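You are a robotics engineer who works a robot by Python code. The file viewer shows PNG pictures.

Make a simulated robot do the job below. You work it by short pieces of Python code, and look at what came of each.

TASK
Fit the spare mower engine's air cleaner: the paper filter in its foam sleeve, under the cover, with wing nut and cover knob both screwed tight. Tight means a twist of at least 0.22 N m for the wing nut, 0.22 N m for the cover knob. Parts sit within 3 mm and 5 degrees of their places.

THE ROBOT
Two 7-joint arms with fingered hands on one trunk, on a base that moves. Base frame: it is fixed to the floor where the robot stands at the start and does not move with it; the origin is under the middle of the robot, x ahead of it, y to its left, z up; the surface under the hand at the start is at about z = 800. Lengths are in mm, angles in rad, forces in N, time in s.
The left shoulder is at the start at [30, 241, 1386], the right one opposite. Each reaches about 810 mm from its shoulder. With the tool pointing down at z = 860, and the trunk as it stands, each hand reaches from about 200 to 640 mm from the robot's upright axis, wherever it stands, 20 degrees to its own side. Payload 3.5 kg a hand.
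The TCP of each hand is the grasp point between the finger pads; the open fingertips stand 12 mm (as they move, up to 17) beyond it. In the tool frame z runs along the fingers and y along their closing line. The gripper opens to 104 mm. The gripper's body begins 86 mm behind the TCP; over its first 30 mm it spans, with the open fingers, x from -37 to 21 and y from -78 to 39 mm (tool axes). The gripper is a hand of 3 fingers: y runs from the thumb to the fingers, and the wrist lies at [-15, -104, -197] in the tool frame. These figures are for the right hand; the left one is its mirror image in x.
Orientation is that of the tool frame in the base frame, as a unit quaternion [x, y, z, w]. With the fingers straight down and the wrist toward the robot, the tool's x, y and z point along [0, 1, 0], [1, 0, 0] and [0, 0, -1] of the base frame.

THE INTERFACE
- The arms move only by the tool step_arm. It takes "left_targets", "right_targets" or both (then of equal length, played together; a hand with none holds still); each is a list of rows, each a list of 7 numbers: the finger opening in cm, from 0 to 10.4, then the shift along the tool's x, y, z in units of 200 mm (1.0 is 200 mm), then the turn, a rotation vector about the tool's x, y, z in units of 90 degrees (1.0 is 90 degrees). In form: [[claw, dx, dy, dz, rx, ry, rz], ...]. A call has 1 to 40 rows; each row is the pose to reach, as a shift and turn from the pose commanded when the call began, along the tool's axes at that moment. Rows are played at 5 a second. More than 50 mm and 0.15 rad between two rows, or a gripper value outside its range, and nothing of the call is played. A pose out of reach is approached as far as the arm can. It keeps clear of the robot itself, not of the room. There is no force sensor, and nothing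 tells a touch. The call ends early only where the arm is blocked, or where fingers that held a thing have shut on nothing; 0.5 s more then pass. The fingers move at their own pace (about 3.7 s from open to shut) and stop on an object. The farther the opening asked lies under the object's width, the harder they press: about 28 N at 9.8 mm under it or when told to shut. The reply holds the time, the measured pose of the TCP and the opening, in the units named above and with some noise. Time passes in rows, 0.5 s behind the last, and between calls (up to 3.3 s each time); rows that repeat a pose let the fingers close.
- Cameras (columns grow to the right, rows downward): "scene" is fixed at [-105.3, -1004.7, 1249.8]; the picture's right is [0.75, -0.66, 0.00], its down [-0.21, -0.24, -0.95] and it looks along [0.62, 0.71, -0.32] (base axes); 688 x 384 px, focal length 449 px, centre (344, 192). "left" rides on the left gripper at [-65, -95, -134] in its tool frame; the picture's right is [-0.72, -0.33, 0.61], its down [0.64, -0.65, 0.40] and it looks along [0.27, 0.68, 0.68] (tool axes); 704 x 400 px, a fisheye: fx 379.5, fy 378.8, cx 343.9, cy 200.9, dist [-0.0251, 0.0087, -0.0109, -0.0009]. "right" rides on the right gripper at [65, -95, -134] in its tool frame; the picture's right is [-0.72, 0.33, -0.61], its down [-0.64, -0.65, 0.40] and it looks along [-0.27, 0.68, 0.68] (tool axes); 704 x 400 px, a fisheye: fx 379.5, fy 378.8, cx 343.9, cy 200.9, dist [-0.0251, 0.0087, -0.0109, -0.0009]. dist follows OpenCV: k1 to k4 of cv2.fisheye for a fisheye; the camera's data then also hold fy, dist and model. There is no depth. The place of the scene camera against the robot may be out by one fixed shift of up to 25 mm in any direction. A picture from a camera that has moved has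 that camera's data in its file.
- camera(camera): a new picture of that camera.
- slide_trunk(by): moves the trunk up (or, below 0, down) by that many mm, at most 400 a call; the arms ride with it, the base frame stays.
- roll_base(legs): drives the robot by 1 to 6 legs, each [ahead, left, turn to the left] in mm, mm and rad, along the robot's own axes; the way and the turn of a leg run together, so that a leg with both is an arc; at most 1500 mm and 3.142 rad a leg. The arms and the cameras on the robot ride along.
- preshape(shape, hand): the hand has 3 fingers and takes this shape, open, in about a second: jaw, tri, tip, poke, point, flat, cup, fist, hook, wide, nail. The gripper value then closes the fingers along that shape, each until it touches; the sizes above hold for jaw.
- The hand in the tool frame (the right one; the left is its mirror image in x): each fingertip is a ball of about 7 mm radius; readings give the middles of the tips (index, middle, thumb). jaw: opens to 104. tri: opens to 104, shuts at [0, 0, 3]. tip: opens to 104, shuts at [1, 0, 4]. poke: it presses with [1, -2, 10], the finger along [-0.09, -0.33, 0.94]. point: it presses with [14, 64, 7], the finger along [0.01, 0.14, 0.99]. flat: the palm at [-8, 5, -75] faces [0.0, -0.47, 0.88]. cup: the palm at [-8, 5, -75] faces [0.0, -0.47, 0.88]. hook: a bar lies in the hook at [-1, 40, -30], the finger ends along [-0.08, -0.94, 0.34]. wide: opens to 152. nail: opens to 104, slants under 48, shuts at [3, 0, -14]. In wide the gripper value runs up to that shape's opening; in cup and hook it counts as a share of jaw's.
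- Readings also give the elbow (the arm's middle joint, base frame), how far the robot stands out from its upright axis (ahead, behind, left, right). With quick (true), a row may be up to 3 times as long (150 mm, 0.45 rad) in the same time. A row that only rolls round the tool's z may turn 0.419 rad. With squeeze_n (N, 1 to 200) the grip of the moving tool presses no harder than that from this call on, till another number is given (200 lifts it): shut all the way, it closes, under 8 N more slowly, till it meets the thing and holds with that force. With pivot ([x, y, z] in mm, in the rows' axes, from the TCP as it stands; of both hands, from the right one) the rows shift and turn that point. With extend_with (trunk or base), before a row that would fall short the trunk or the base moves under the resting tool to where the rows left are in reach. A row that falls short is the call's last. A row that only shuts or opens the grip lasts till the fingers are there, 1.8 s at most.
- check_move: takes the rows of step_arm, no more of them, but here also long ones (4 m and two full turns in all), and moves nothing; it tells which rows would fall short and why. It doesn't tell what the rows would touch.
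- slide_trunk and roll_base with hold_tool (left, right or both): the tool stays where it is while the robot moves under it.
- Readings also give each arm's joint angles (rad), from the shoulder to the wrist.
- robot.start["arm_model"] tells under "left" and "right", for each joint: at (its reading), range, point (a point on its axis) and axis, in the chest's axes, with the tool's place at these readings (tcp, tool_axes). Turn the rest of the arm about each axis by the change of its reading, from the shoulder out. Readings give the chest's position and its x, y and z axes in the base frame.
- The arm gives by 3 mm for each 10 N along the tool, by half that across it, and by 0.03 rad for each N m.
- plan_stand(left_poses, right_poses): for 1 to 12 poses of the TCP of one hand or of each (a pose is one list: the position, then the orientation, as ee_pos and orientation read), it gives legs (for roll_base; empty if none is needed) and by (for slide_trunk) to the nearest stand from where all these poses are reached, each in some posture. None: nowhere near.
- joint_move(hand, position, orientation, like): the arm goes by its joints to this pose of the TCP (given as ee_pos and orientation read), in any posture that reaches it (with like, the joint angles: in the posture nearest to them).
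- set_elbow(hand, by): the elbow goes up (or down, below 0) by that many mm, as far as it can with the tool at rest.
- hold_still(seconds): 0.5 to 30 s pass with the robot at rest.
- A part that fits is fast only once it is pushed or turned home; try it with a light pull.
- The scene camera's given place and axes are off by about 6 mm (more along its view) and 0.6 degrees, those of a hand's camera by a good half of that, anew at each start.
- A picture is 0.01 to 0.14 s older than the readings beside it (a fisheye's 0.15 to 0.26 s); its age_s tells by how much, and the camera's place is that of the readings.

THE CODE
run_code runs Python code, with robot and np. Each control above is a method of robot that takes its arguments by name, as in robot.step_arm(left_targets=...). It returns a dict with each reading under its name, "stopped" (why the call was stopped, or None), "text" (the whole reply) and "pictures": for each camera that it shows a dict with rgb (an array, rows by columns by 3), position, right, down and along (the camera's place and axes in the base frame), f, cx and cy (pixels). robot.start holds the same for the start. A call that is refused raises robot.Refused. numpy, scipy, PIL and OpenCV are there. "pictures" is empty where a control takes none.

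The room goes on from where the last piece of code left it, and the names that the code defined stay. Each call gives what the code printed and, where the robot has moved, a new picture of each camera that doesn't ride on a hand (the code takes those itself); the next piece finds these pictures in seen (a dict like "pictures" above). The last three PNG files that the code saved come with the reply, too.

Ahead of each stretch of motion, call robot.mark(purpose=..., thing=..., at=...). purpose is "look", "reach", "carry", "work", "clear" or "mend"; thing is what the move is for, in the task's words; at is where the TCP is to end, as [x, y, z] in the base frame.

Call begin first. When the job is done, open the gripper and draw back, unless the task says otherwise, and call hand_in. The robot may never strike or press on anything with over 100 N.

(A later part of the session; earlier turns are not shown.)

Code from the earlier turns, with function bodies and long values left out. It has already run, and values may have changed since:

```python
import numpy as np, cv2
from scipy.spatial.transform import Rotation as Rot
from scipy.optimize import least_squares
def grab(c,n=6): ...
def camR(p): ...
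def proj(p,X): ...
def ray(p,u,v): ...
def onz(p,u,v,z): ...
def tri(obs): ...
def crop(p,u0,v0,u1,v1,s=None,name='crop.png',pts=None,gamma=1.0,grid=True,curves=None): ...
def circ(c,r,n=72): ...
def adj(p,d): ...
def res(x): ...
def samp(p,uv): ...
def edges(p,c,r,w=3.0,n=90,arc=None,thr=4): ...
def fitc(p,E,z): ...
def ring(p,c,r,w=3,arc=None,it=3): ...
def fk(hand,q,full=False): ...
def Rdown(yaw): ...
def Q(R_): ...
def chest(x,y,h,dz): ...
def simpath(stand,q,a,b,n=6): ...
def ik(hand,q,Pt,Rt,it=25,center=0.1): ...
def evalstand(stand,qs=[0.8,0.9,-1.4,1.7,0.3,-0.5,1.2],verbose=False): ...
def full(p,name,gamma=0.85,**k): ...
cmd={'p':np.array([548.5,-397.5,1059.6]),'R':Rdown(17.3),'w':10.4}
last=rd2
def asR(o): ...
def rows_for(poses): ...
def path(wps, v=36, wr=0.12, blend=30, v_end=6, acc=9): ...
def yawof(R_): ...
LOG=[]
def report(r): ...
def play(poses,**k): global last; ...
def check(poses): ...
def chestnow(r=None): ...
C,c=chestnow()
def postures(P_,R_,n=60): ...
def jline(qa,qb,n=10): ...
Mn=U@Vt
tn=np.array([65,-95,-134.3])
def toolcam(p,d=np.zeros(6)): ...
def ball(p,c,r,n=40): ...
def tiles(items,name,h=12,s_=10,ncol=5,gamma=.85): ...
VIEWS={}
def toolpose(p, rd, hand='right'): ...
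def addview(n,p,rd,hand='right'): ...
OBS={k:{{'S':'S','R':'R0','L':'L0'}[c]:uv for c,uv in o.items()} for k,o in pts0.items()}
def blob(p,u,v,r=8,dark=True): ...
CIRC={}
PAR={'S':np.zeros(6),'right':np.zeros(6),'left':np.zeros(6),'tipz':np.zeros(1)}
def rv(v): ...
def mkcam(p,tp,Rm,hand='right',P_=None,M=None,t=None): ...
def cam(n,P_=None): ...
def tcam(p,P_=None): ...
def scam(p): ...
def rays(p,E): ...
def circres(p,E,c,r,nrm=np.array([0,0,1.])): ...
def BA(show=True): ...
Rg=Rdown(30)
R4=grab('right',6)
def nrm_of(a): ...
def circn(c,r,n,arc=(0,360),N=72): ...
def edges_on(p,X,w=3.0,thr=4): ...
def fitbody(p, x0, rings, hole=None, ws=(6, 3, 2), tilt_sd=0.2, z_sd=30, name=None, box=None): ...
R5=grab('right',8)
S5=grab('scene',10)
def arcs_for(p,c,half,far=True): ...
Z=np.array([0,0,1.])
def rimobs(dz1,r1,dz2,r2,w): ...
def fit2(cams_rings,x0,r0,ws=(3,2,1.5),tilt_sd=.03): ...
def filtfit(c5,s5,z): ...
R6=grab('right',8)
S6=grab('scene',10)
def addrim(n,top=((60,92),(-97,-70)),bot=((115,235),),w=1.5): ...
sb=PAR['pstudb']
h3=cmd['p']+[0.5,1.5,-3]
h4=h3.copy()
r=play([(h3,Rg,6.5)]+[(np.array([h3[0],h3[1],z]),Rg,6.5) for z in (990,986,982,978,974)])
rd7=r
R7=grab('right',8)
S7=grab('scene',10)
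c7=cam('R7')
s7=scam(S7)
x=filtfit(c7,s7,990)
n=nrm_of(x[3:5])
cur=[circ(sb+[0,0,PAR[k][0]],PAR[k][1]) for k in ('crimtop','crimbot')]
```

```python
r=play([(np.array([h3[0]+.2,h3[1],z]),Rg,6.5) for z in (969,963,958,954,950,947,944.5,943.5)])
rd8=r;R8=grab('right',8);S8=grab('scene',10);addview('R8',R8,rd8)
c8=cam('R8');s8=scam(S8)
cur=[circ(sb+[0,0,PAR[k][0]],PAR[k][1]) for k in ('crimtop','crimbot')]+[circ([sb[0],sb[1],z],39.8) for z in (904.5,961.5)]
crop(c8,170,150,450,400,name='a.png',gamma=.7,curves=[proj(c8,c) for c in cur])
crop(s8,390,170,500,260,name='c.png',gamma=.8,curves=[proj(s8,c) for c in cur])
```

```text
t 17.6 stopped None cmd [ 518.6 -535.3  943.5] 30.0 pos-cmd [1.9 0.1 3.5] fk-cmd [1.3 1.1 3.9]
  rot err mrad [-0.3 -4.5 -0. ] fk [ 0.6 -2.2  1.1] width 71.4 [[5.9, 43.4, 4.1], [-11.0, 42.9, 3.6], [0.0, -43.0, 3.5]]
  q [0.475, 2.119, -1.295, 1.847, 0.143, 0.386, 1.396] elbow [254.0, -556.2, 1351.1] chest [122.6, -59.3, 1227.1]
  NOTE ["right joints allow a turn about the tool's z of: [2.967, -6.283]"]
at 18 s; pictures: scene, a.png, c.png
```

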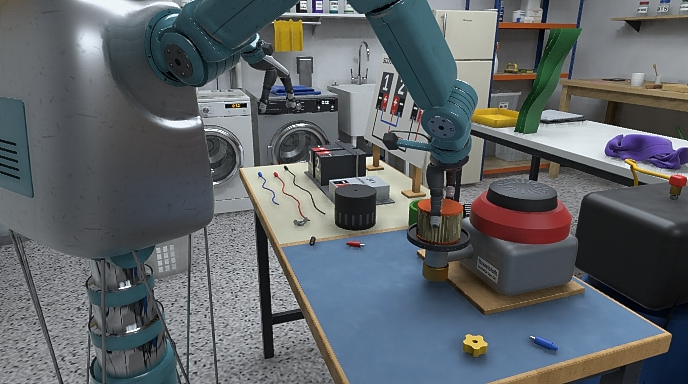

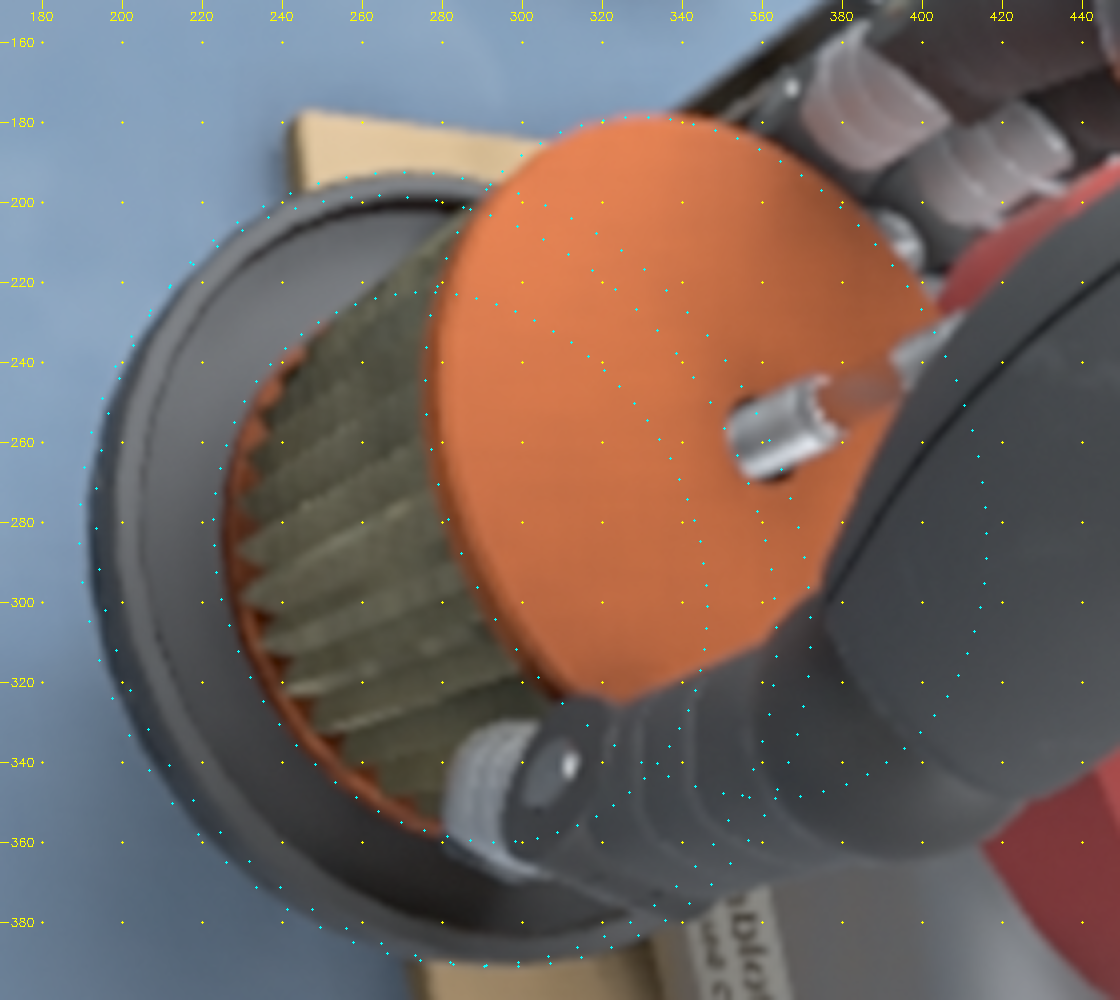

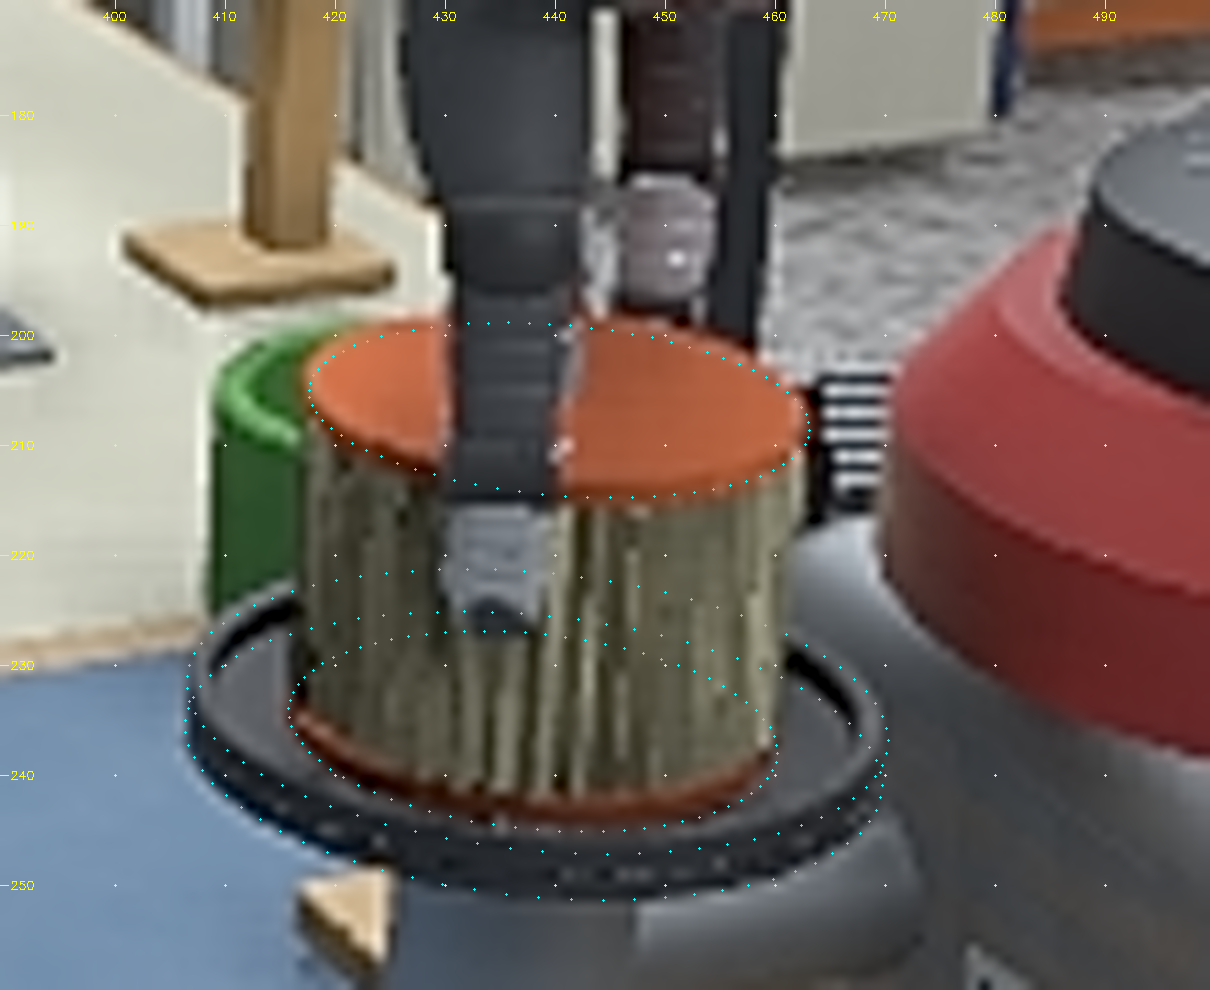

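```python
def greenmask(p,thr=0.16):
    a=p['rgb'];return (a[:,:,1]-np.maximum(a[:,:,0],a[:,:,2]))/(a[:,:,1]+10)
def outline(p,X,thr=0.15):
    g=cv2.resize(greenmask(p).astype(np.float32),None,fx=4,fy=4,interpolation=cv2.INTER_CUBIC)
    cs,_=cv2.findContours((g>thr).astype(np.uint8),cv2.RETR_EXTERNAL,cv2.CHAIN_APPROX_NONE);uv=proj(p,X)[0]
    cs=[(c[:,0,:]+.5)/4-.5 for c in cs if len(c)>200];c=min(cs,key=lambda c:np.linalg.norm(c.mean(0)-uv));return c[::max(1,len(c)//60)]
def sleeve_res(p,E,x):
    # distance of each ray to the mid-surface minus half thickness
    cx,cy,zb,zt,rc,rt=x;D=rays(p,E);t=np.linspace(0,2*np.pi,240,endpoint=False)
    Pm=np.concatenate([np.c_[cx+rc*np.cos(t),cy+rc*np.sin(t),z+0*t] for z in np.linspace(zb+rt,zt-rt,25)])-p['position']
    al=D@Pm.T;d2=(Pm**2).sum(1)[None]-al**2
    H=cv2.convexHull(proj(p,Pm+p['position']).astype(np.float32))
    sg=np.array([-1 if cv2.pointPolygonTest(H,(float(u),float(v)),False)>0 else 1 for u,v in E])
    return sg*np.sqrt(np.maximum(d2.min(1),0))-rt
Vs=[(cam(n),outline(cam(n),[730,-346,830])) for n in ['R0','R1','R2','R5','L0']]
s_=least_squares(lambda x:np.concatenate([sleeve_res(p,E,[*x,3.7]) for p,E in Vs]),[730,-346,803,857,44.5],loss='soft_l1',f_scale=.5,diff_step=1e-4)
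print(s_.x.round(2),np.median(np.abs(s_.fun)));SL=s_.x
c2=cam('R2')
crop(c2,225,150,335,260,name='a.png',curves=[proj(c2,circ([SL[0],SL[1],SL[3]-3.7],SL[4]+d)) for d in (-3.7,3.7)],gamma=.7)
sol=postures([730,-346,900],Rdown(30),80);
qh,e=ik('right',last['right_joint angles'],C.T@(np.array([521,-535,1050])-c_) if False else chestnow()[0].T@(np.array([521,-535,1050])-chestnow()[1]),chestnow()[0].T@Rdown(30),center=0);print(qh.round(2),e)
for el,q in sol[::4]:
    J=jline(qh,q);print(el.round(0),q.round(2),'mid',J[5].round(0))
```

```text
[ 730.75 -345.4   805.27  859.69   43.71] 0.35532060688020994
[ 0.46  2.36 -1.16  1.88  0.04  0.57  1.64] 2.5622564817792076e-13
[ 406. -313.  994.] [ 0.68  0.24  0.61  1.46  0.34 -1.62 -0.79] mid [ 836. -449. 1171.   39.   61.]
[ 386. -389. 1000.] [ 0.54  0.5   0.3   1.46  0.67 -1.47 -0.51] mid [ 812. -451. 1089.   34.   48.]
[ 377. -465. 1047.] [ 0.49  0.84 -0.08  1.46  0.99 -1.19 -0.26] mid [ 774. -473. 1036.   28.   36.]
[ 378. -481. 1065.] [ 0.51  0.93 -0.2   1.46  1.07 -1.11 -0.21] mid [ 763. -482. 1027.   27.   34.]
[ 378. -484. 1070.] [ 0.52  0.95 -0.24  1.46  1.09 -1.09 -0.19] mid [ 760. -485. 1025.   27.   33.]
[ 379. -491. 1080.] [ 0.54  0.99 -0.31  1.46  1.13 -1.05 -0.17] mid [ 754. -490. 1021.   26.   32.]
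[ 380. -494. 1086.] [ 0.56  1.02 -0.35  1.46  1.15 -1.02 -0.15] mid [ 751. -493. 1019.   25.   31.]
[ 382. -500. 1098.] [ 0.6   1.06 -0.45  1.46  1.2  -0.97 -0.13] mid [ 744. -500. 1015.   24.   30.]
[ 384. -505. 1109.] [ 0.64  1.1  -0.54  1.46  1.24 -0.93 -0.11] mid [ 737. -506. 1011.   23.   29.]
[ 386. -509. 1120.] [ 0.7   1.14 -0.65  1.46  1.27 -0.88 -0.09] mid [ 730. -513. 1007.   22.   28.]
[ 389. -513. 1137.] [ 0.81  1.19 -0.83  1.46  1.33 -0.81 -0.06] mid [ 718. -523. 1001.   20.   26.]
[ 393. -515. 1151.] [ 0.93  1.22 -1.01  1.46  1.38 -0.75 -0.05] mid [ 707. -531.  994.   19.   25.]
[ 395. -516. 1160.] [ 1.03  1.24 -1.14  1.46  1.41 -0.72 -0.04] mid [ 700. -535.  988.   17.   24.]
[ 399. -516. 1172.] [ 1.17  1.26 -1.33  1.46  1.46 -0.67 -0.03] mid [ 690. -540.  979.   15.   22.]
[ 403. -516. 1186.] [ 1.34  1.26 -1.55  1.46  1.51 -0.61 -0.02] mid [ 679. -541.  967.   13.   21.]
[ 412. -511. 1212.] [ 1.67  1.24 -1.99  1.46  1.63 -0.5  -0.02] mid [ 660. -532.  939.   10.   19.]
[ 426. -498. 1245.] [ 1.98  1.15 -2.45  1.46  1.84 -0.34 -0.08] mid [ 644. -501.  904.    7.   20.]
[ 428. -495. 1250.] [-1.12  2.01  0.63  1.46  1.89 -0.32 -0.1 ] mid [ 741. -417. 1029.   39.   21.]
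[ 480. -390. 1321.] [-0.94  2.51 -0.16  1.46 -1.84 -0.35 -2.1 ] mid [ 727. -579. 1095. -118.   69.]
at 18 s; pictures: a.png
```

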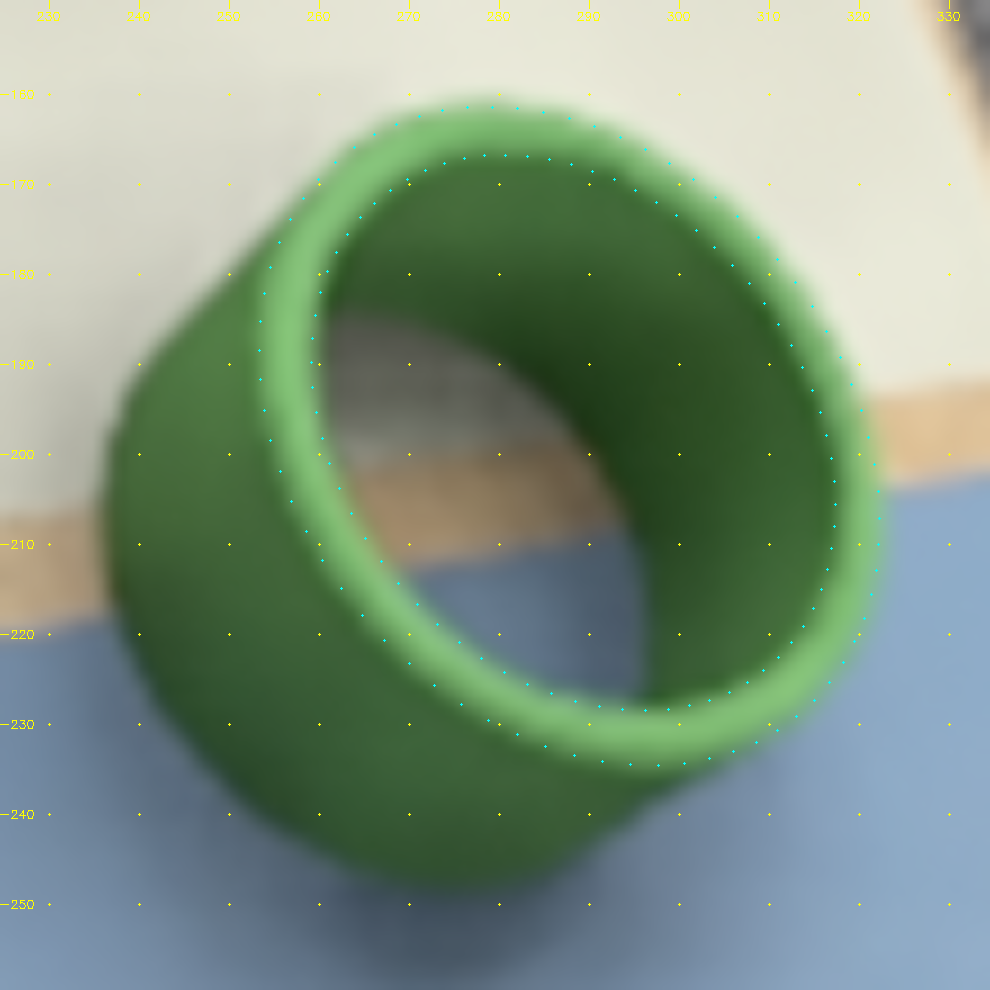

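```python
robot.mark(purpose='clear',thing='paper filter',at=[520,-535,1030])
r=robot.preshape(shape='wide',hand='right');last=r;report(r);print(r['text'][-400:])
cmd['w']=15.2
rd9=r;R9=grab('right',8);S9=grab('scene',10);addview('R9',R9,rd9)
full(cam('R9'),'a.png')
check([([519,-535,1030],Rg,12),([600,-440,1040],Rg,12)])
check([([519,-535,1030],Rg,12),([600,-440,1040],Rdown(45),12),([730,-345,920],Rdown(60),12),([730,-345,840],Rdown(60),12)])
```

```text
t 18.5 stopped None cmd [ 518.6 -535.3  943.5] 30.0 pos-cmd [ 1.9 -0.   0.1] fk-cmd [0.9 0.1 0.9]
  rot err mrad [-1.  -1.7 -0. ] fk [-0.8  0.3 -0.5] width 147.6 [[6.4, 81.5, -12.3], [-10.9, 81.8, -12.4], [-0.6, -82.3, -12.3]]
  q [0.476, 2.114, -1.3, 1.845, 0.143, 0.382, 1.393] elbow [257.6, -558.0, 1349.6] chest [123.0, -59.5, 1226.9]
8, -12.4], [-0.6, -82.3, -12.3]]
right_joint angles: [0.476, 2.114, -1.3, 1.845, 0.143, 0.382, 1.393]
right_elbow: [257.6, -558.0, 1349.6]
trunk travel left (down, up): [-321.0, 433.0]
robot x, y, heading: [88.6, -72.6, 0.302]
stands out: [547.0, 240.0, 305.0, 649.0]
chest position: [123.0, -59.5, 1226.9]
chest axes: [[0.9489, 0.2955, -0.1112], [-0.2973, 0.9548, -0.0001], [0.1061, 0.0332, 0.9938]]
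every row is in reach
right fingertips at the last pose, as now bent (base frame): [[669.0, -394.0, 1053.0], [677.0, -408.0, 1053.0], [530.0, -481.0, 1052.0]]
every row is in reach
right fingertips at the last pose, as now bent (base frame): [[766.0, -271.0, 853.0], [781.0, -279.0, 853.0], [690.0, -416.0, 852.0]]
at 18 s; pictures: scene, a.png
```

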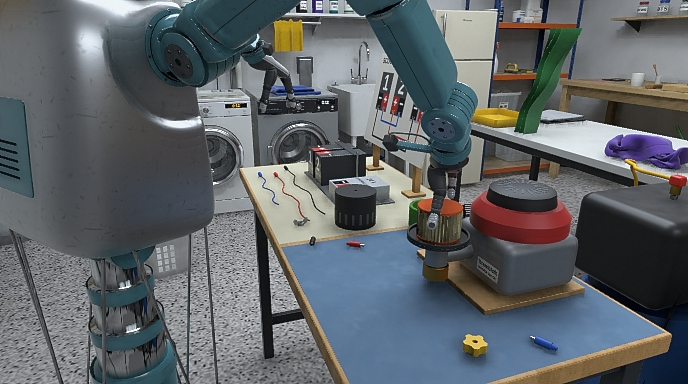

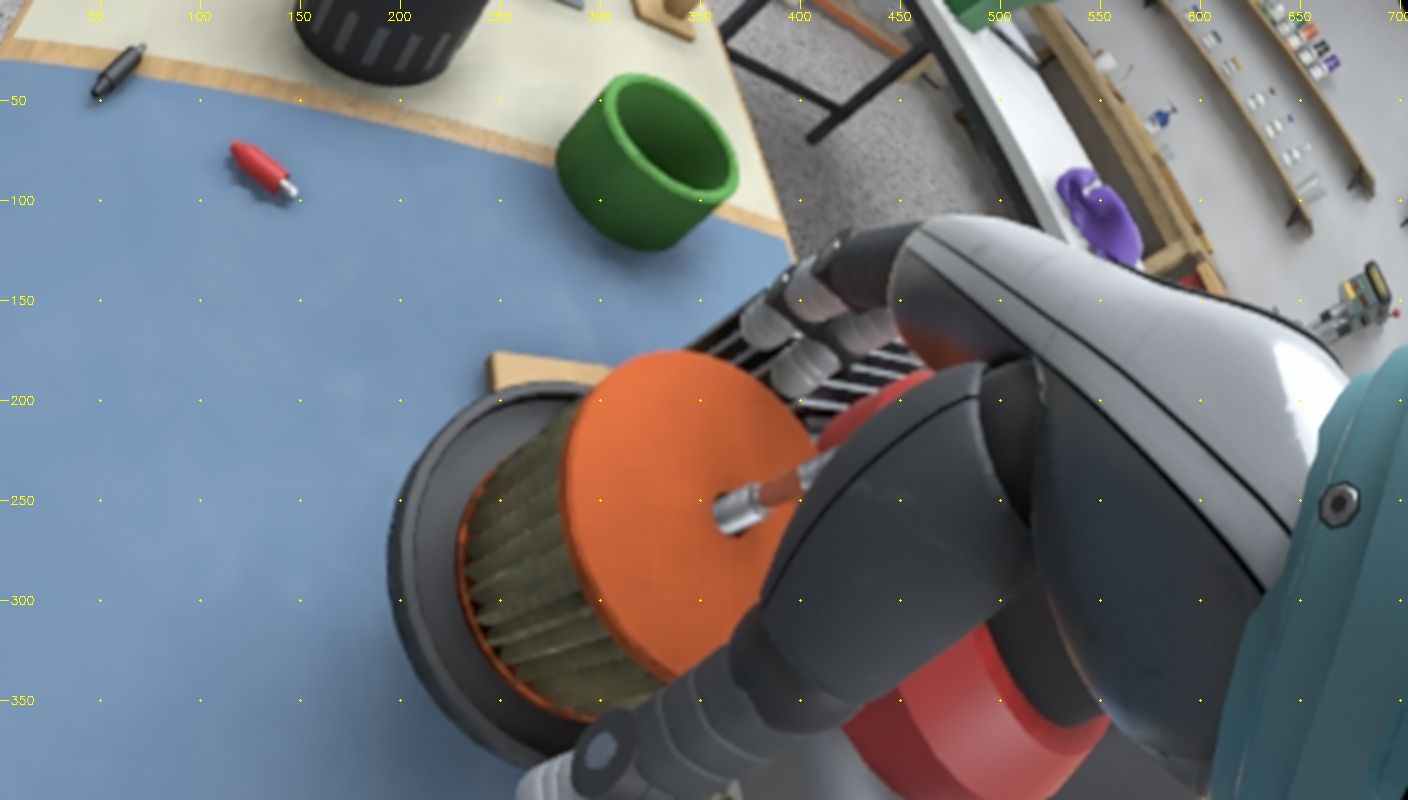

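```python
up=([519,-535,1030],Rg,12)
for nm,pp in {'sleeve50':[up,([730,-345,920],Rdown(50),12),([730,-345,835],Rdown(50),12)],
 'sleeve60 far':[up,([740,-335,920],Rdown(60),12),([740,-335,825],Rdown(60),12)],
 'nut81':[up,([491,-140,900],Rdown(81),12),([491,-140,812],Rdown(81),12)],
 'nut-9':[up,([491,-140,900],Rdown(-9),12),([491,-140,812],Rdown(-9),12)],
 'cover':[up,([606,-214,950],Rdown(50),12),([606,-214,870],Rdown(50),12),([521,-535,1090],Rdown(50),12)],
 'knob':[up,([413,-697,950],Rdown(20),12),([413,-697,812],Rdown(20),12)]}.items():
    print(nm);check(pp)
C,c=chestnow()
q=np.array(last['right_joint angles'])
def simto(q,a,b,n=8):
    C,c=chestnow();w=0
    for s in np.linspace(0,1,n+1)[1:]:
        v=np.array(a)*(1-s)+np.array(b)*s;q,e=ik('right',q,C.T@(v[:3]-c),C.T@Rdown(v[3]),it=9,center=0);w=max(w,e)
    return q,w
q1,e=simto(q,[519,-535,944,30],[519,-535,1030,30]);q2,e=simto(q1,[519,-535,1030,30],[730,-345,840,60]);print(q2.round(2),e)
q2,e=simto(q1,[519,-535,1030,30],[590,-450,1040,35]);print(q2.round(2),e)
qb,e=ik('right',[0.7,1.14,-0.65,1.46,1.27,-0.88,-0.09],C.T@(np.array([730,-345,925])-c),C.T@Rdown(40),center=0);print(qb.round(2));print(jline(q2,qb).round(0))
```

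```text
sleeve50
every row is in reach
right fingertips at the last pose, as now bent (base frame): [[779.0, -278.0, 848.0], [792.0, -289.0, 848.0], [678.0, -408.0, 847.0]]
sleeve60 far
every row is in reach
right fingertips at the last pose, as now bent (base frame): [[776.0, -261.0, 838.0], [791.0, -269.0, 838.0], [700.0, -406.0, 837.0]]
nut81
every row is in reach
right fingertips at the last pose, as now bent (base frame): [[499.0, -58.0, 825.0], [515.0, -60.0, 825.0], [479.0, -221.0, 824.0]]
nut-9
right hand would fall short: row 2, 3 (row 2: joint 4 at its end (1 is at the shoulder); short by 239.0 mm and 0.401 rad; another posture of the arm reaches the last pose; with extend_with the robot looks for a place from which the rows are in reach)
right fingertips at the last pose, as now bent (base frame): [[574.0, -147.0, 825.0], [571.0, -163.0, 825.0], [411.0, -127.0, 824.0]]
cover
every row is in reach
right fingertips at the last pose, as now bent (base frame): [[570.0, -468.0, 1103.0], [583.0, -479.0, 1103.0], [469.0, -598.0, 1102.0]]
knob
every row is in reach
right fingertips at the last pose, as now bent (base frame): [[488.0, -663.0, 825.0], [494.0, -679.0, 825.0], [336.0, -725.0, 824.0]]
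[-1.13  2.47 -0.07  1.23  0.92  0.61  0.95] 32.061259805353544
[ 0.12  2.33 -0.77  1.9   0.16  0.43  1.68] 2.9320336072679217e-13
[ 0.87  1.19 -0.79  1.41  1.51 -0.91 -0.36]
[[ 590. -450. 1040.   35.    0.]
 [ 636. -464. 1045.   32.   11.]
 [ 673. -482. 1048.   29.   19.]
 [ 701. -502. 1044.   25.   24.]
 [ 720. -517. 1033.   21.   26.]
 [ 732. -522. 1013.   18.   25.]
 [ 739. -514.  988.   16.   22.]
 [ 742. -491.  963.   17.   17.]
 [ 742. -454.  941.   21.   11.]
 [ 738. -404.  928.   29.    6.]
 [ 730. -345.  925.   40.    0.]]
at 18 s; pictures: scene
```

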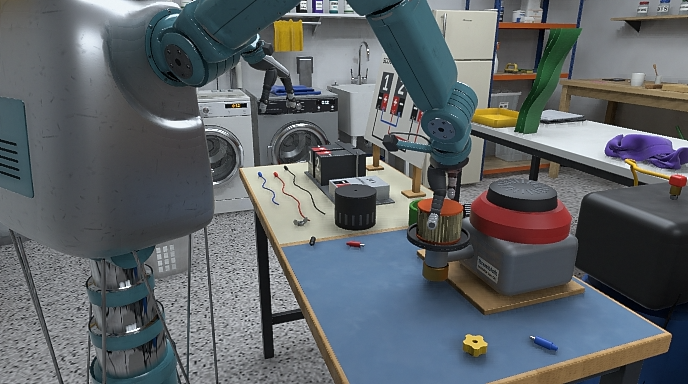

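```python
robot.mark(purpose='reach',thing='foam sleeve',at=[729,-345,845])
pp=path([([519,-535,1040],32,12.0),([660,-405,1000],48,12.0),([728,-345,935],55,12.0),([728,-345,890],55,12.0)],blend=30)
print(np.array([p[0] for p in pp]).round(0))
r=play(pp)
rd10=r;R10=grab('right',8);S10=grab('scene',10);addview('R10',R10,rd10)
c10=cam('R10')
full(c10,'a.png',curves=[proj(c10,circ([SL[0],SL[1],SL[3]-3.7],SL[4]+d)) for d in (-3.7,3.7)],pts=proj(c10,[PAR['p'+k] for k in OBS]))
crop(scam(S10),390,170,500,260,name='c.png',gamma=.8)
```

```text
[[ 519. -535.  953.]
 [ 519. -535.  971.]
 [ 519. -535.  997.]
 [ 522. -533. 1026.]
 [ 537. -518. 1035.]
 [ 562. -496. 1028.]
 [ 586. -473. 1021.]
 [ 611. -450. 1014.]
 [ 636. -427. 1007.]
 [ 660. -406.  997.]
 [ 681. -386.  980.]
 [ 702. -368.  960.]
 [ 721. -351.  939.]
 [ 728. -345.  918.]
 [ 728. -345.  900.]
 [ 728. -345.  890.]]
t 22.2 stopped None cmd [ 728. -345.  890.] 55.0 pos-cmd [-0.1 -1.2  1.3] fk-cmd [-0.3 -1.1  1.5]
  rot err mrad [ 0.6  1.9 -0.4] fk [ 0.3  3.4 -1.1] width 120.6 [[5.4, 66.5, -2.2], [-10.9, 66.8, -0.9], [-0.1, -67.3, -2.6]]
  q [-1.105, 2.232, 0.297, 1.201, 0.141, 0.564, 1.548] elbow [464.2, -451.6, 1266.3] chest [123.1, -59.7, 1226.7]
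  NOTE ["right joints allow a turn about the tool's z of: [2.094, -0.175]"]
at 22 s; pictures: scene, a.png, c.png
```

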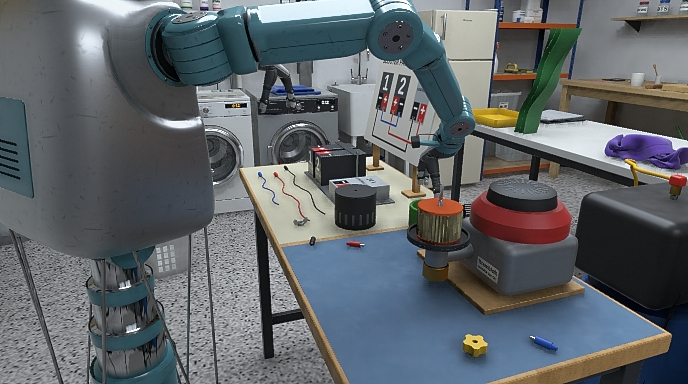

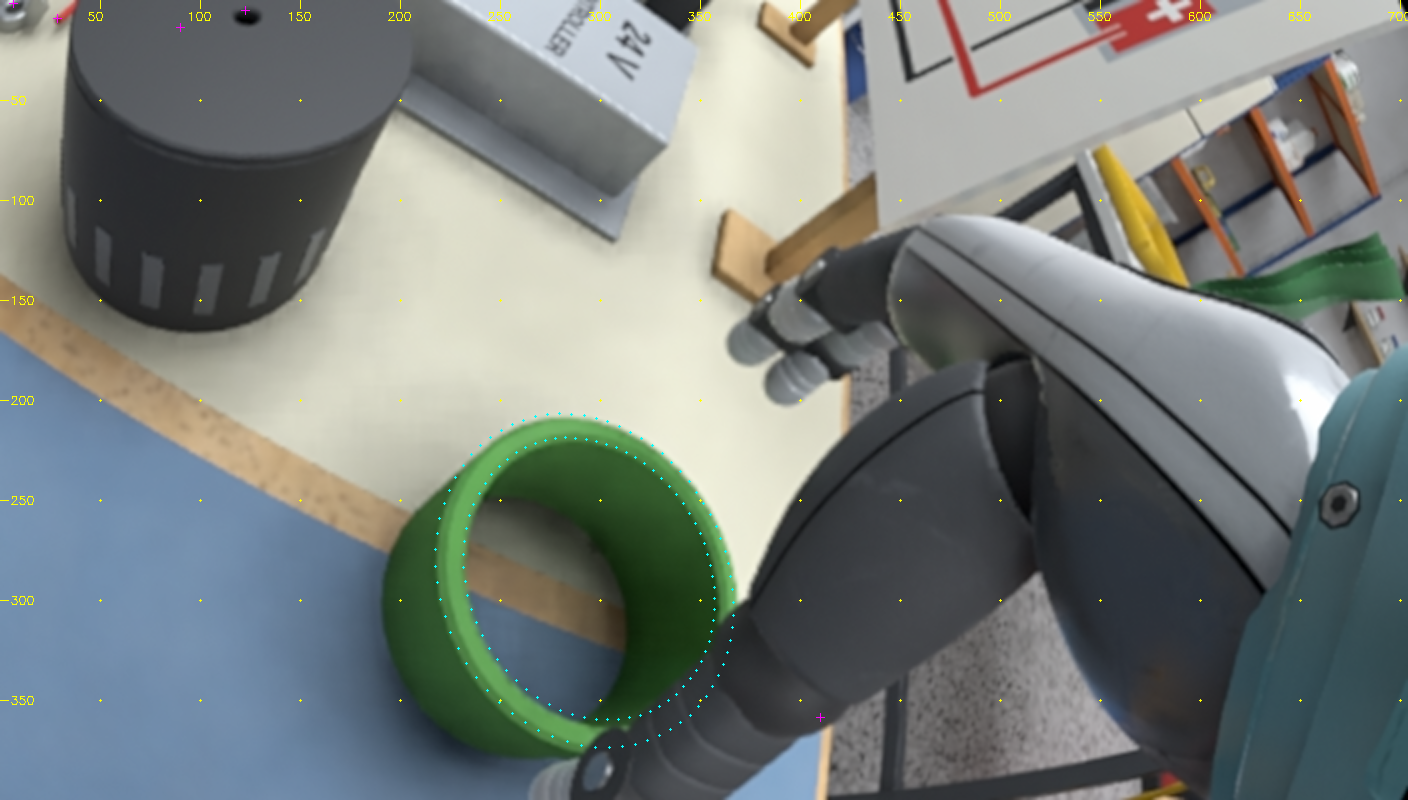

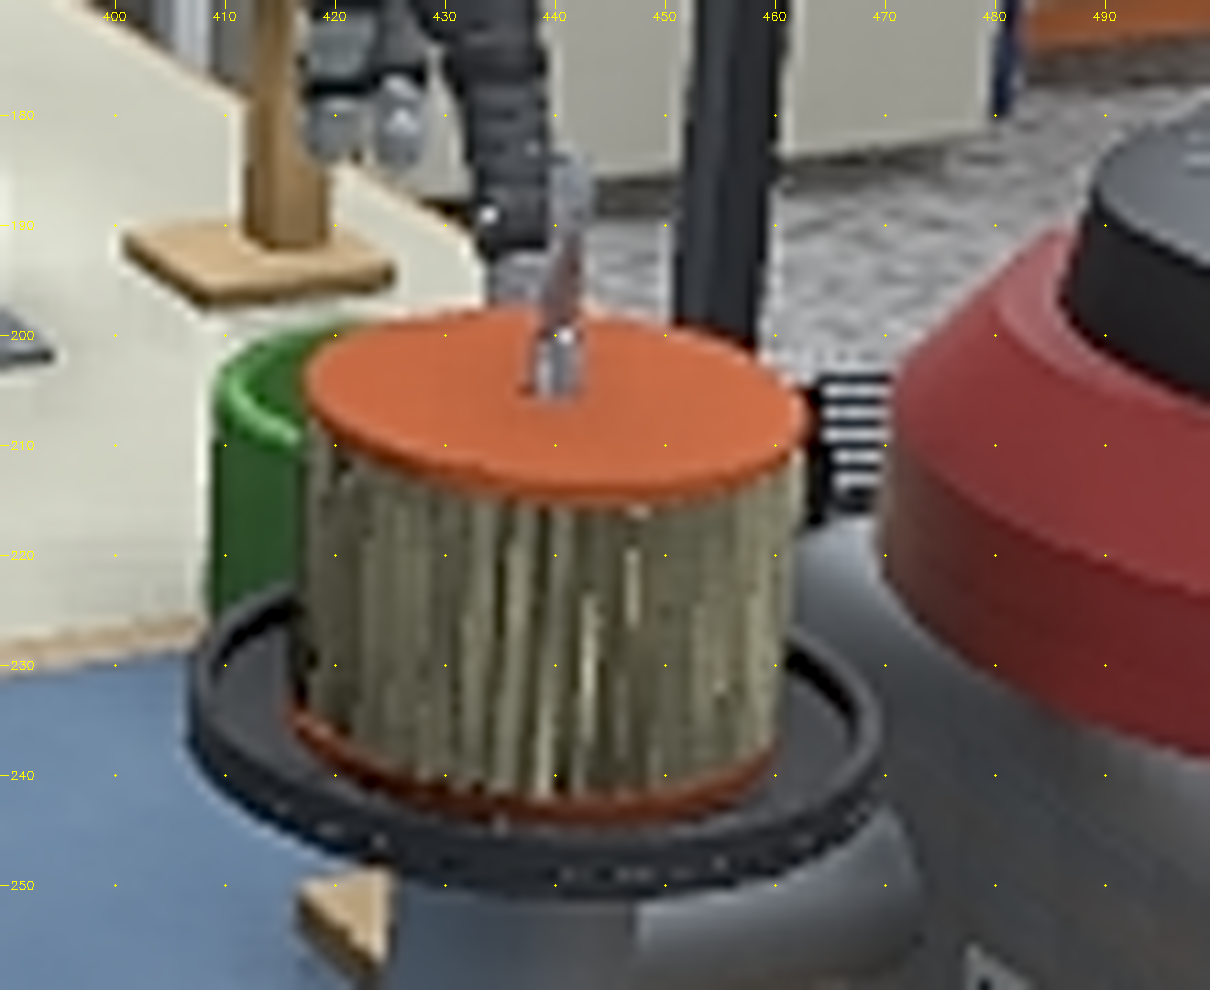

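```python
def contours(p,thr=0.15):
    g=cv2.resize(greenmask(p).astype(np.float32),None,fx=4,fy=4,interpolation=cv2.INTER_CUBIC)
    cs,hi=cv2.findContours((g>thr).astype(np.uint8),cv2.RETR_CCOMP,cv2.CHAIN_APPROX_NONE)
    return [((c[:,0,:]+.5)/4-.5,h[3]>=0) for c,h in zip(cs,hi[0]) if len(c)>300]
def inner_res(p,E,x):
    cx,cy,zb,zt,rc,rt=x;D=rays(p,E);t=np.linspace(0,2*np.pi,480,endpoint=False)
    Pm=np.concatenate([np.c_[cx+rc*np.cos(t),cy+rc*np.sin(t),z+0*t] for z in (zb+rt,zt-rt)])-p['position']
    al=D@Pm.T;d2=(Pm**2).sum(1)[None]-al**2;return np.sqrt(np.maximum(d2.min(1),0))-rt
def refine(p,E,w=2):
    tg=np.roll(E,-1,0)-np.roll(E,1,0);tg/=np.linalg.norm(tg,axis=1)[:,None]+1e-9;nr=np.c_[tg[:,1],-tg[:,0]];s=np.arange(-w,w+.01,.1);out=[]
    for a,b in zip(E,nr):
        g=np.linalg.norm(samp(p,a+(s+.7)[:,None]*b)-samp(p,a+(s-.7)[:,None]*b),axis=1);out.append(a+b*s[g.argmax()])
    return np.array(out)
cs=[c for c in contours(c10) if 180<c[0][:,0].mean()<400]
Eo=refine(c10,[c for c,h in cs if not h][0][::20]);Ei=refine(c10,[c for c,h in cs if h][0][::20])
Eo=Eo[~((Eo[:,0]>275)&(Eo[:,1]>295))]
s_=least_squares(lambda x:np.r_[sleeve_res(c10,Eo,x),inner_res(c10,Ei,x),(x[2]-804.5)/1],[*SL,3.7],loss='soft_l1',f_scale=.5,diff_step=1e-4)
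print(s_.x.round(2),np.median(np.abs(s_.fun)));SL2=s_.x
crop(c10,180,195,385,390,name='a.png',curves=[Eo,Ei],gamma=.7)
V=VIEWS['R10'];print(V['tp'],'sleeve rel tcp',SL2[:2]-V['tp'][:2],SL2[3]-V['tp'][2])
```

```text
[ 730.6  -347.43  804.53  859.93   43.82    3.88] 0.11664407824921019
[ 728.25963588 -346.25281528  891.20733824] sleeve rel tcp [ 2.33777065 -1.17919398] -31.28228882009796
at 22 s; pictures: a.png
```

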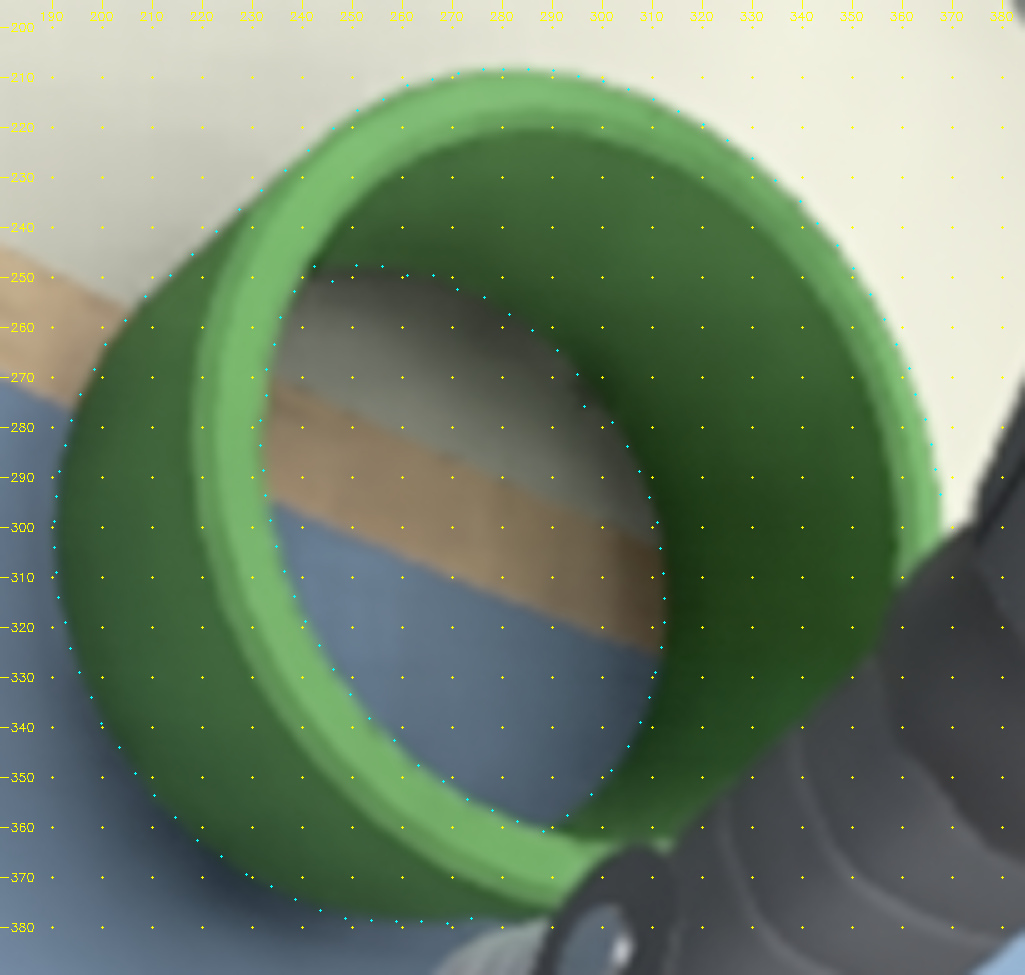

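```python
Rg=Rdown(55)
g=np.array([728+2.3,-345-1.2,845.5])+1.25*Rg[:,0]-0.7*Rg[:,1]
pp=path([(g,55,10.8)],v=20)
pp+=[(g,Rg,8.6)]*2
r=play(pp,squeeze_n=14)
rd11=r;R11=grab('right',8);S11=grab('scene',6);addview('R11',R11,rd11)
c11=cam('R11')
full(c11,'a.png',curves=[proj(c11,circ([SL2[0],SL2[1],SL2[3]-3.7],SL2[4]+d)) for d in (-3.7,3.7)],pts=proj(c11,[PAR['p'+k] for k in OBS]))
```

```text
t 23.4 stopped None cmd [ 728.9 -346.1  845.5] 55.0 pos-cmd [ 0.5  0.2 22. ] fk-cmd [-0.5  0.4 21.7]
  rot err mrad [ 3.9 -7.5 -4.8] fk [ 2.2 -8.4 -4.8] width 108.8 [[6.0, 58.5, 3.5], [-11.8, 60.2, 2.9], [0.4, -57.9, 1.6]]
  q [-1.159, 2.447, -0.031, 1.155, 0.833, 0.661, 1.119] elbow [490.8, -402.7, 1263.2] chest [122.2, -59.5, 1226.9]
  NOTE ['right hand out of reach, approached as far as the arm can: row 3 (row 3: joint 1 at its end (1 is at the shoulder); short by 13.0 mm and 0.0 rad)', "right joints allow a turn about the tool's z of: [1.92, 0.0]"]
at 23 s; pictures: scene, a.png
```

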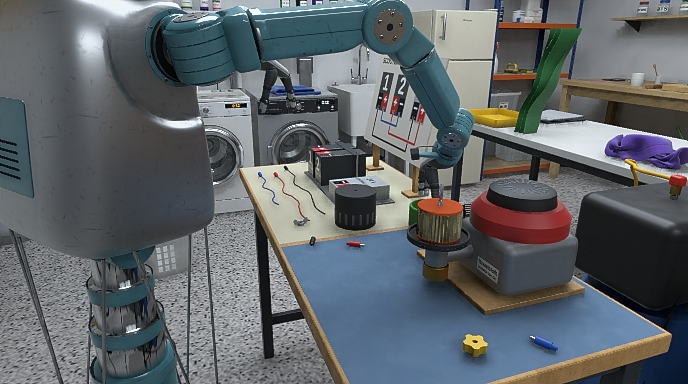

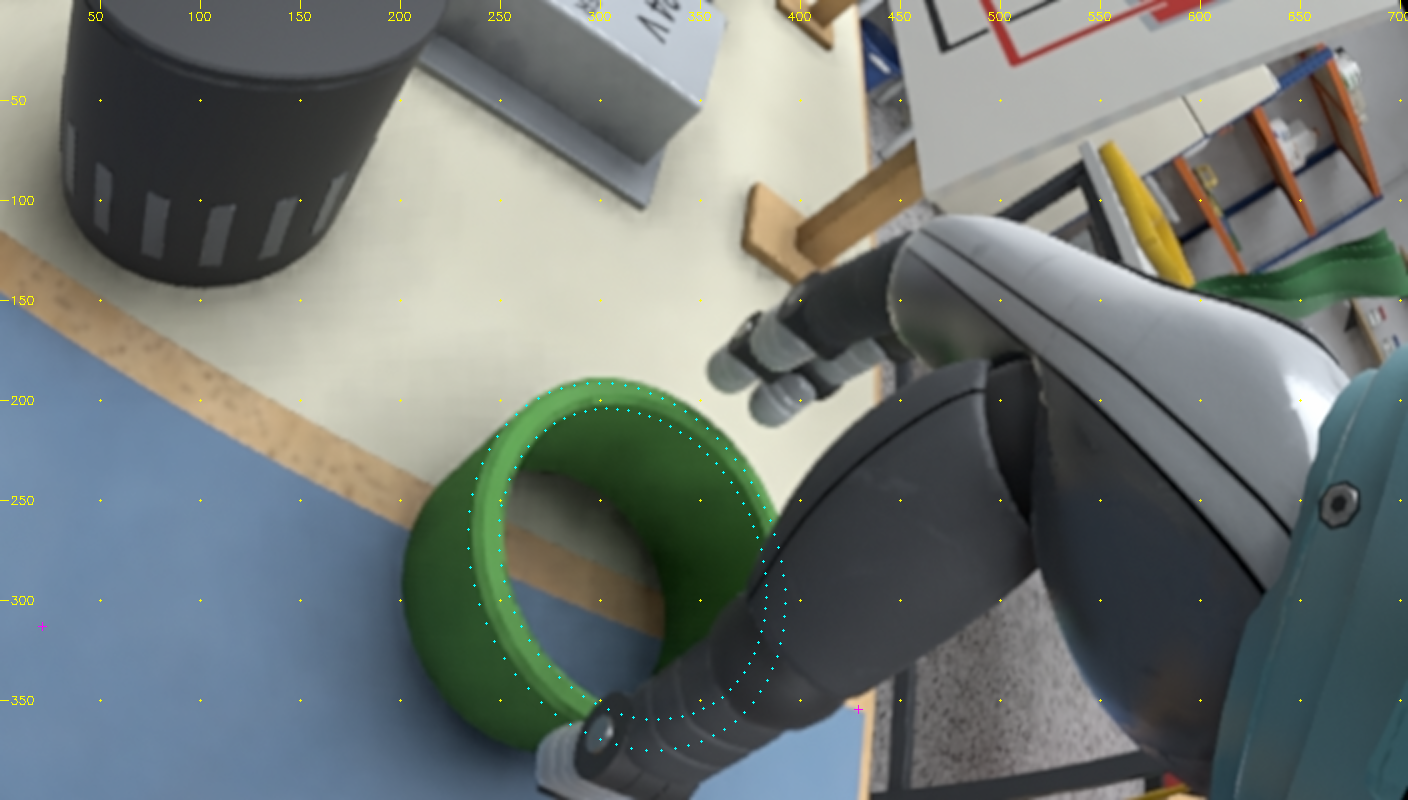

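```python
import re,ast
def probe_cmd():
    # commanded pose, from the fingertips that check_move reports for a zero row
    t=robot.check_move(right_targets=[[cmd['w'],0,0,0,0,0,0]])['text'];F=np.array(ast.literal_eval(re.search(r'\(base frame\): (\[\[.*\]\])',t).group(1)))
    return (F-np.array(last['right_fingertips'])@cmd['R'].T).mean(0)
print(probe_cmd())
C0_,c0_=chestnow()
def chest_at(dz):
    Rz=Rot.from_euler('z',0.302).as_matrix();k=-dz/160
    return C0_@Rot.from_euler('y',0.083*k).as_matrix(),c0_+Rz@[30*k,0,dz]
def simto2(Cc,q,a,b,n=8):
    C,c=Cc;w=0
    for s in np.linspace(0,1,n+1)[1:]:
        v=np.array(a)*(1-s)+np.array(b)*s;q,e=ik('right',q,C.T@(v[:3]-c),C.T@Rdown(v[3]),it=9,center=0.03);w=max(w,e)
    return q,round(w,1)
for dz in (-60,-100,-130):
    Cc=chest_at(dz);print(dz)
    q=np.array(rd10['right_joint angles']);a=[728,-345,890+dz,55]
    for nm,b in [('sleeve',[729,-346,845,55]),('stud',[521,-535,1060,50]),('seat',[521,-535,945,50]),('up',[521,-535,1030,50]),('nut',[491,-140,812,81]),('stud',[521,-535,1030,81]),('t0',[521,-535,975,100]),('t1',[521,-535,975,-60]),('t2',[521,-535,1030,50]),('cover',[606,-214,870,55]),('stud',[521,-535,1090,55]),('knob',[413,-697,812,30])]:
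        q,e=simto2(Cc,q,a,b);a=b;print('  ',nm,e,q.round(2),(Cc[0]@fk('right',q,True)[2][3]+Cc[1]).round(0))
```

```text
[ 729.23437721 -345.90237718  866.33333333]
-60
   sleeve 0.0 [-0.98  2.22  0.23  1.28  0.14  0.55  1.55] [ 466. -453. 1220.]
   stud 0.0 [ 0.45  2.42 -1.06  1.67  0.04  1.02  1.46] [ 240. -502. 1369.]
   seat 0.0 [ 0.49  2.19 -1.19  1.72 -0.03  0.78  1.35] [ 259. -542. 1312.]
   up 0.0 [ 0.5   2.36 -1.09  1.7  -0.03  0.95  1.48] [ 239. -518. 1351.]
   nut 0.0 [-0.94  2.48  0.23  2.22 -0.64 -0.24  2.16] [ 494. -384. 1253.]
   stud 0.0 [ 0.47  2.16 -0.9   1.46 -0.26  1.36  1.24] [ 272. -540. 1311.]
   t0 0.0 [ 0.38  1.98 -0.8   1.37 -0.44  1.47  1.02] [ 304. -553. 1268.]
   t1 0.0 [ 0.17  2.53 -0.84  2.3   1.1  -0.67  2.21] [ 291. -459. 1399.]
   t2 0.2 [ 0.9   2.22 -1.11  1.7  -0.49  1.04  1.84] [ 202. -555. 1290.]
   cover 0.0 [-0.64  2.4   0.03  2.05 -1.04 -0.1   2.92] [ 454. -421. 1301.]
   stud 0.0 [ 0.78  2.27 -0.94  1.59 -0.38  1.22  1.78] [ 209. -541. 1316.]
   knob 0.0 [ 1.44  2.03 -2.2   1.15 -0.15  0.91  1.23] [ 199. -582. 1178.]
-100
   sleeve 0.0 [-0.77  2.21  0.12  1.37  0.07  0.56  1.63] [ 458. -458. 1210.]
   stud 0.0 [ 0.57  2.45 -1.01  1.63 -0.07  1.13  1.6 ] [ 225. -501. 1328.]
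   seat 0.0 [ 0.65  2.26 -1.18  1.73 -0.17  0.87  1.51] [ 238. -537. 1280.]
   up 0.0 [ 0.65  2.38 -1.04  1.67 -0.17  1.06  1.64] [ 220. -518. 1308.]
   nut 0.0 [-0.74  2.5   0.17  2.32 -0.68 -0.21  2.27] [ 483. -384. 1252.]
   stud 0.0 [ 0.59  2.18 -0.86  1.43 -0.32  1.47  1.34] [ 262. -540. 1272.]
   t0 0.0 [ 0.52  2.02 -0.8   1.38 -0.47  1.57  1.09] [ 294. -552. 1236.]
   t1 26.7 [ 0.5   2.48 -0.84  2.3   1.29 -0.88  1.89] [ 236. -487. 1343.]
   t2 0.0 [ 1.85  2.03 -1.28  1.67  2.06 -1.55 -0.83] [ 211. -580. 1119.]
   cover 0.0 [ 1.63  1.39 -1.66  2.12  1.38 -0.78  0.12] [ 396. -531. 1112.]
   stud 0.0 [ 1.89  1.89 -1.09  1.54  2.05 -1.8  -0.81] [ 250. -580. 1126.]
   knob 0.0 [ 2.11  2.31 -1.89  1.23  1.98 -1.29 -1.38] [ 143. -558. 1048.]
-130
   sleeve 0.0 [-0.62  2.22  0.04  1.42  0.04  0.59  1.69] [ 452. -459. 1201.]
   stud 0.0 [ 0.62  2.47 -0.97  1.58 -0.1   1.21  1.66] [ 220. -496. 1301.]
   seat 0.0 [ 0.73  2.3  -1.16  1.73 -0.22  0.95  1.59] [ 227. -532. 1255.]
   up 0.0 [ 0.73  2.4  -0.99  1.64 -0.23  1.15  1.72] [ 212. -516. 1277.]
   nut 0.0 [-0.59  2.51  0.12  2.38 -0.75 -0.17  2.39] [ 470. -386. 1250.]
   stud 0.0 [ 0.66  2.19 -0.81  1.4  -0.36  1.56  1.4 ] [ 259. -539. 1242.]
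   t0 0.0 [ 0.59  2.04 -0.77  1.37 -0.49  1.65  1.14] [ 290. -550. 1211.]
   t1 75.9 [ 0.58  2.55 -0.82  2.29  1.42 -0.9   1.75] [ 219. -477. 1320.]
   t2 0.0 [ 1.89  1.99 -1.19  1.64  2.05 -1.66 -0.78] [ 226. -579. 1090.]
   cover 0.0 [ 1.67  1.42 -1.58  2.16  1.44 -0.86  0.11] [ 394. -534. 1087.]
   stud 0.0 [ 1.92  1.82 -0.98  1.48  2.02 -1.92 -0.75] [ 272. -577. 1100.]
   knob 0.0 [ 2.1   2.33 -1.78  1.26  1.95 -1.36 -1.33] [ 142. -555. 1023.]
at 23 s; pictures: scene
```

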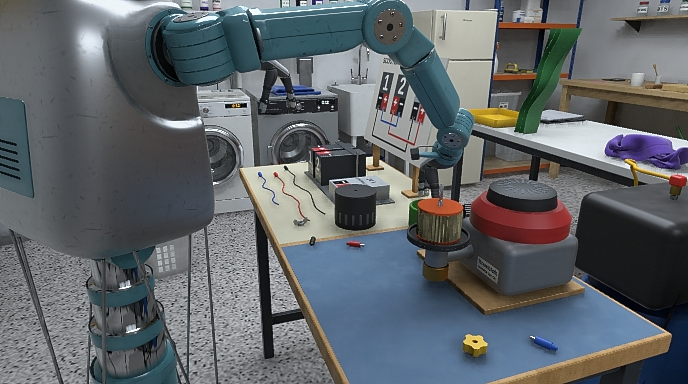

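```python
r=robot.slide_trunk(by=-75,hold_tool='right');last=r;cmd['w']=10.8
cmd['p']=probe_cmd();report(r);print(r['left_ee_pos'],r['chest axes'])
rd12=r;R12=grab('right',8);addview('R12',R12,rd12);c12=cam('R12')
def sleevefit(p,x0,mask,name=None):
    cs=[c for c in contours(p) if 180<c[0][:,0].mean()<400 and c[0][:,1].mean()>170]
    Eo=refine(p,max([c for c,h in cs if not h],key=len)[::20]);Eo=Eo[mask(Eo)]
    s_=least_squares(lambda x:sleeve_res(p,Eo,[x[0],x[1],x[2]-55.4,x[2],43.82,3.88]),x0,loss='soft_l1',f_scale=.5,diff_step=1e-4)
    print('sleeve',s_.x.round(2),np.median(np.abs(s_.fun)).round(2))
    if name: crop(p,170,150,440,400,name=name,curves=[Eo],gamma=.7)
    return s_.x
x=sleevefit(c12,[730,-346,860],lambda E:~((E[:,0]>255)&(E[:,1]>255)),'a.png');print('rel tcp',x-VIEWS['R12']['tp']);rel=x-VIEWS['R12']['tp']
```

```text
t 25.3 stopped None cmd [ 729.1 -346.8  867.2] 55.0 pos-cmd [-0.   1.   0.4] fk-cmd [-1.2  1.6  1. ]
  rot err mrad [ 2.  -6.9 -4.8] fk [ 2.3 -6.8 -3.7] width 105.7 [[6.0, 60.4, 2.2], [-10.8, 60.7, 3.3], [0.6, -61.6, 1.1]]
  q [-0.756, 2.461, -0.223, 1.401, 0.777, 0.66, 1.157] elbow [488.2, -403.5, 1264.7] chest [144.4, -52.0, 1151.9]
[545.3, 29.7, 997.1] [[0.94, 0.2927, -0.1751], [-0.2973, 0.9548, -0.0001], [0.1672, 0.0521, 0.9846]]
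sleeve [ 730.   -347.67  860.97] 0.26
rel tcp [ 1.16539699 -1.01129445 -6.86639007]
at 25 s; pictures: scene, a.png
```

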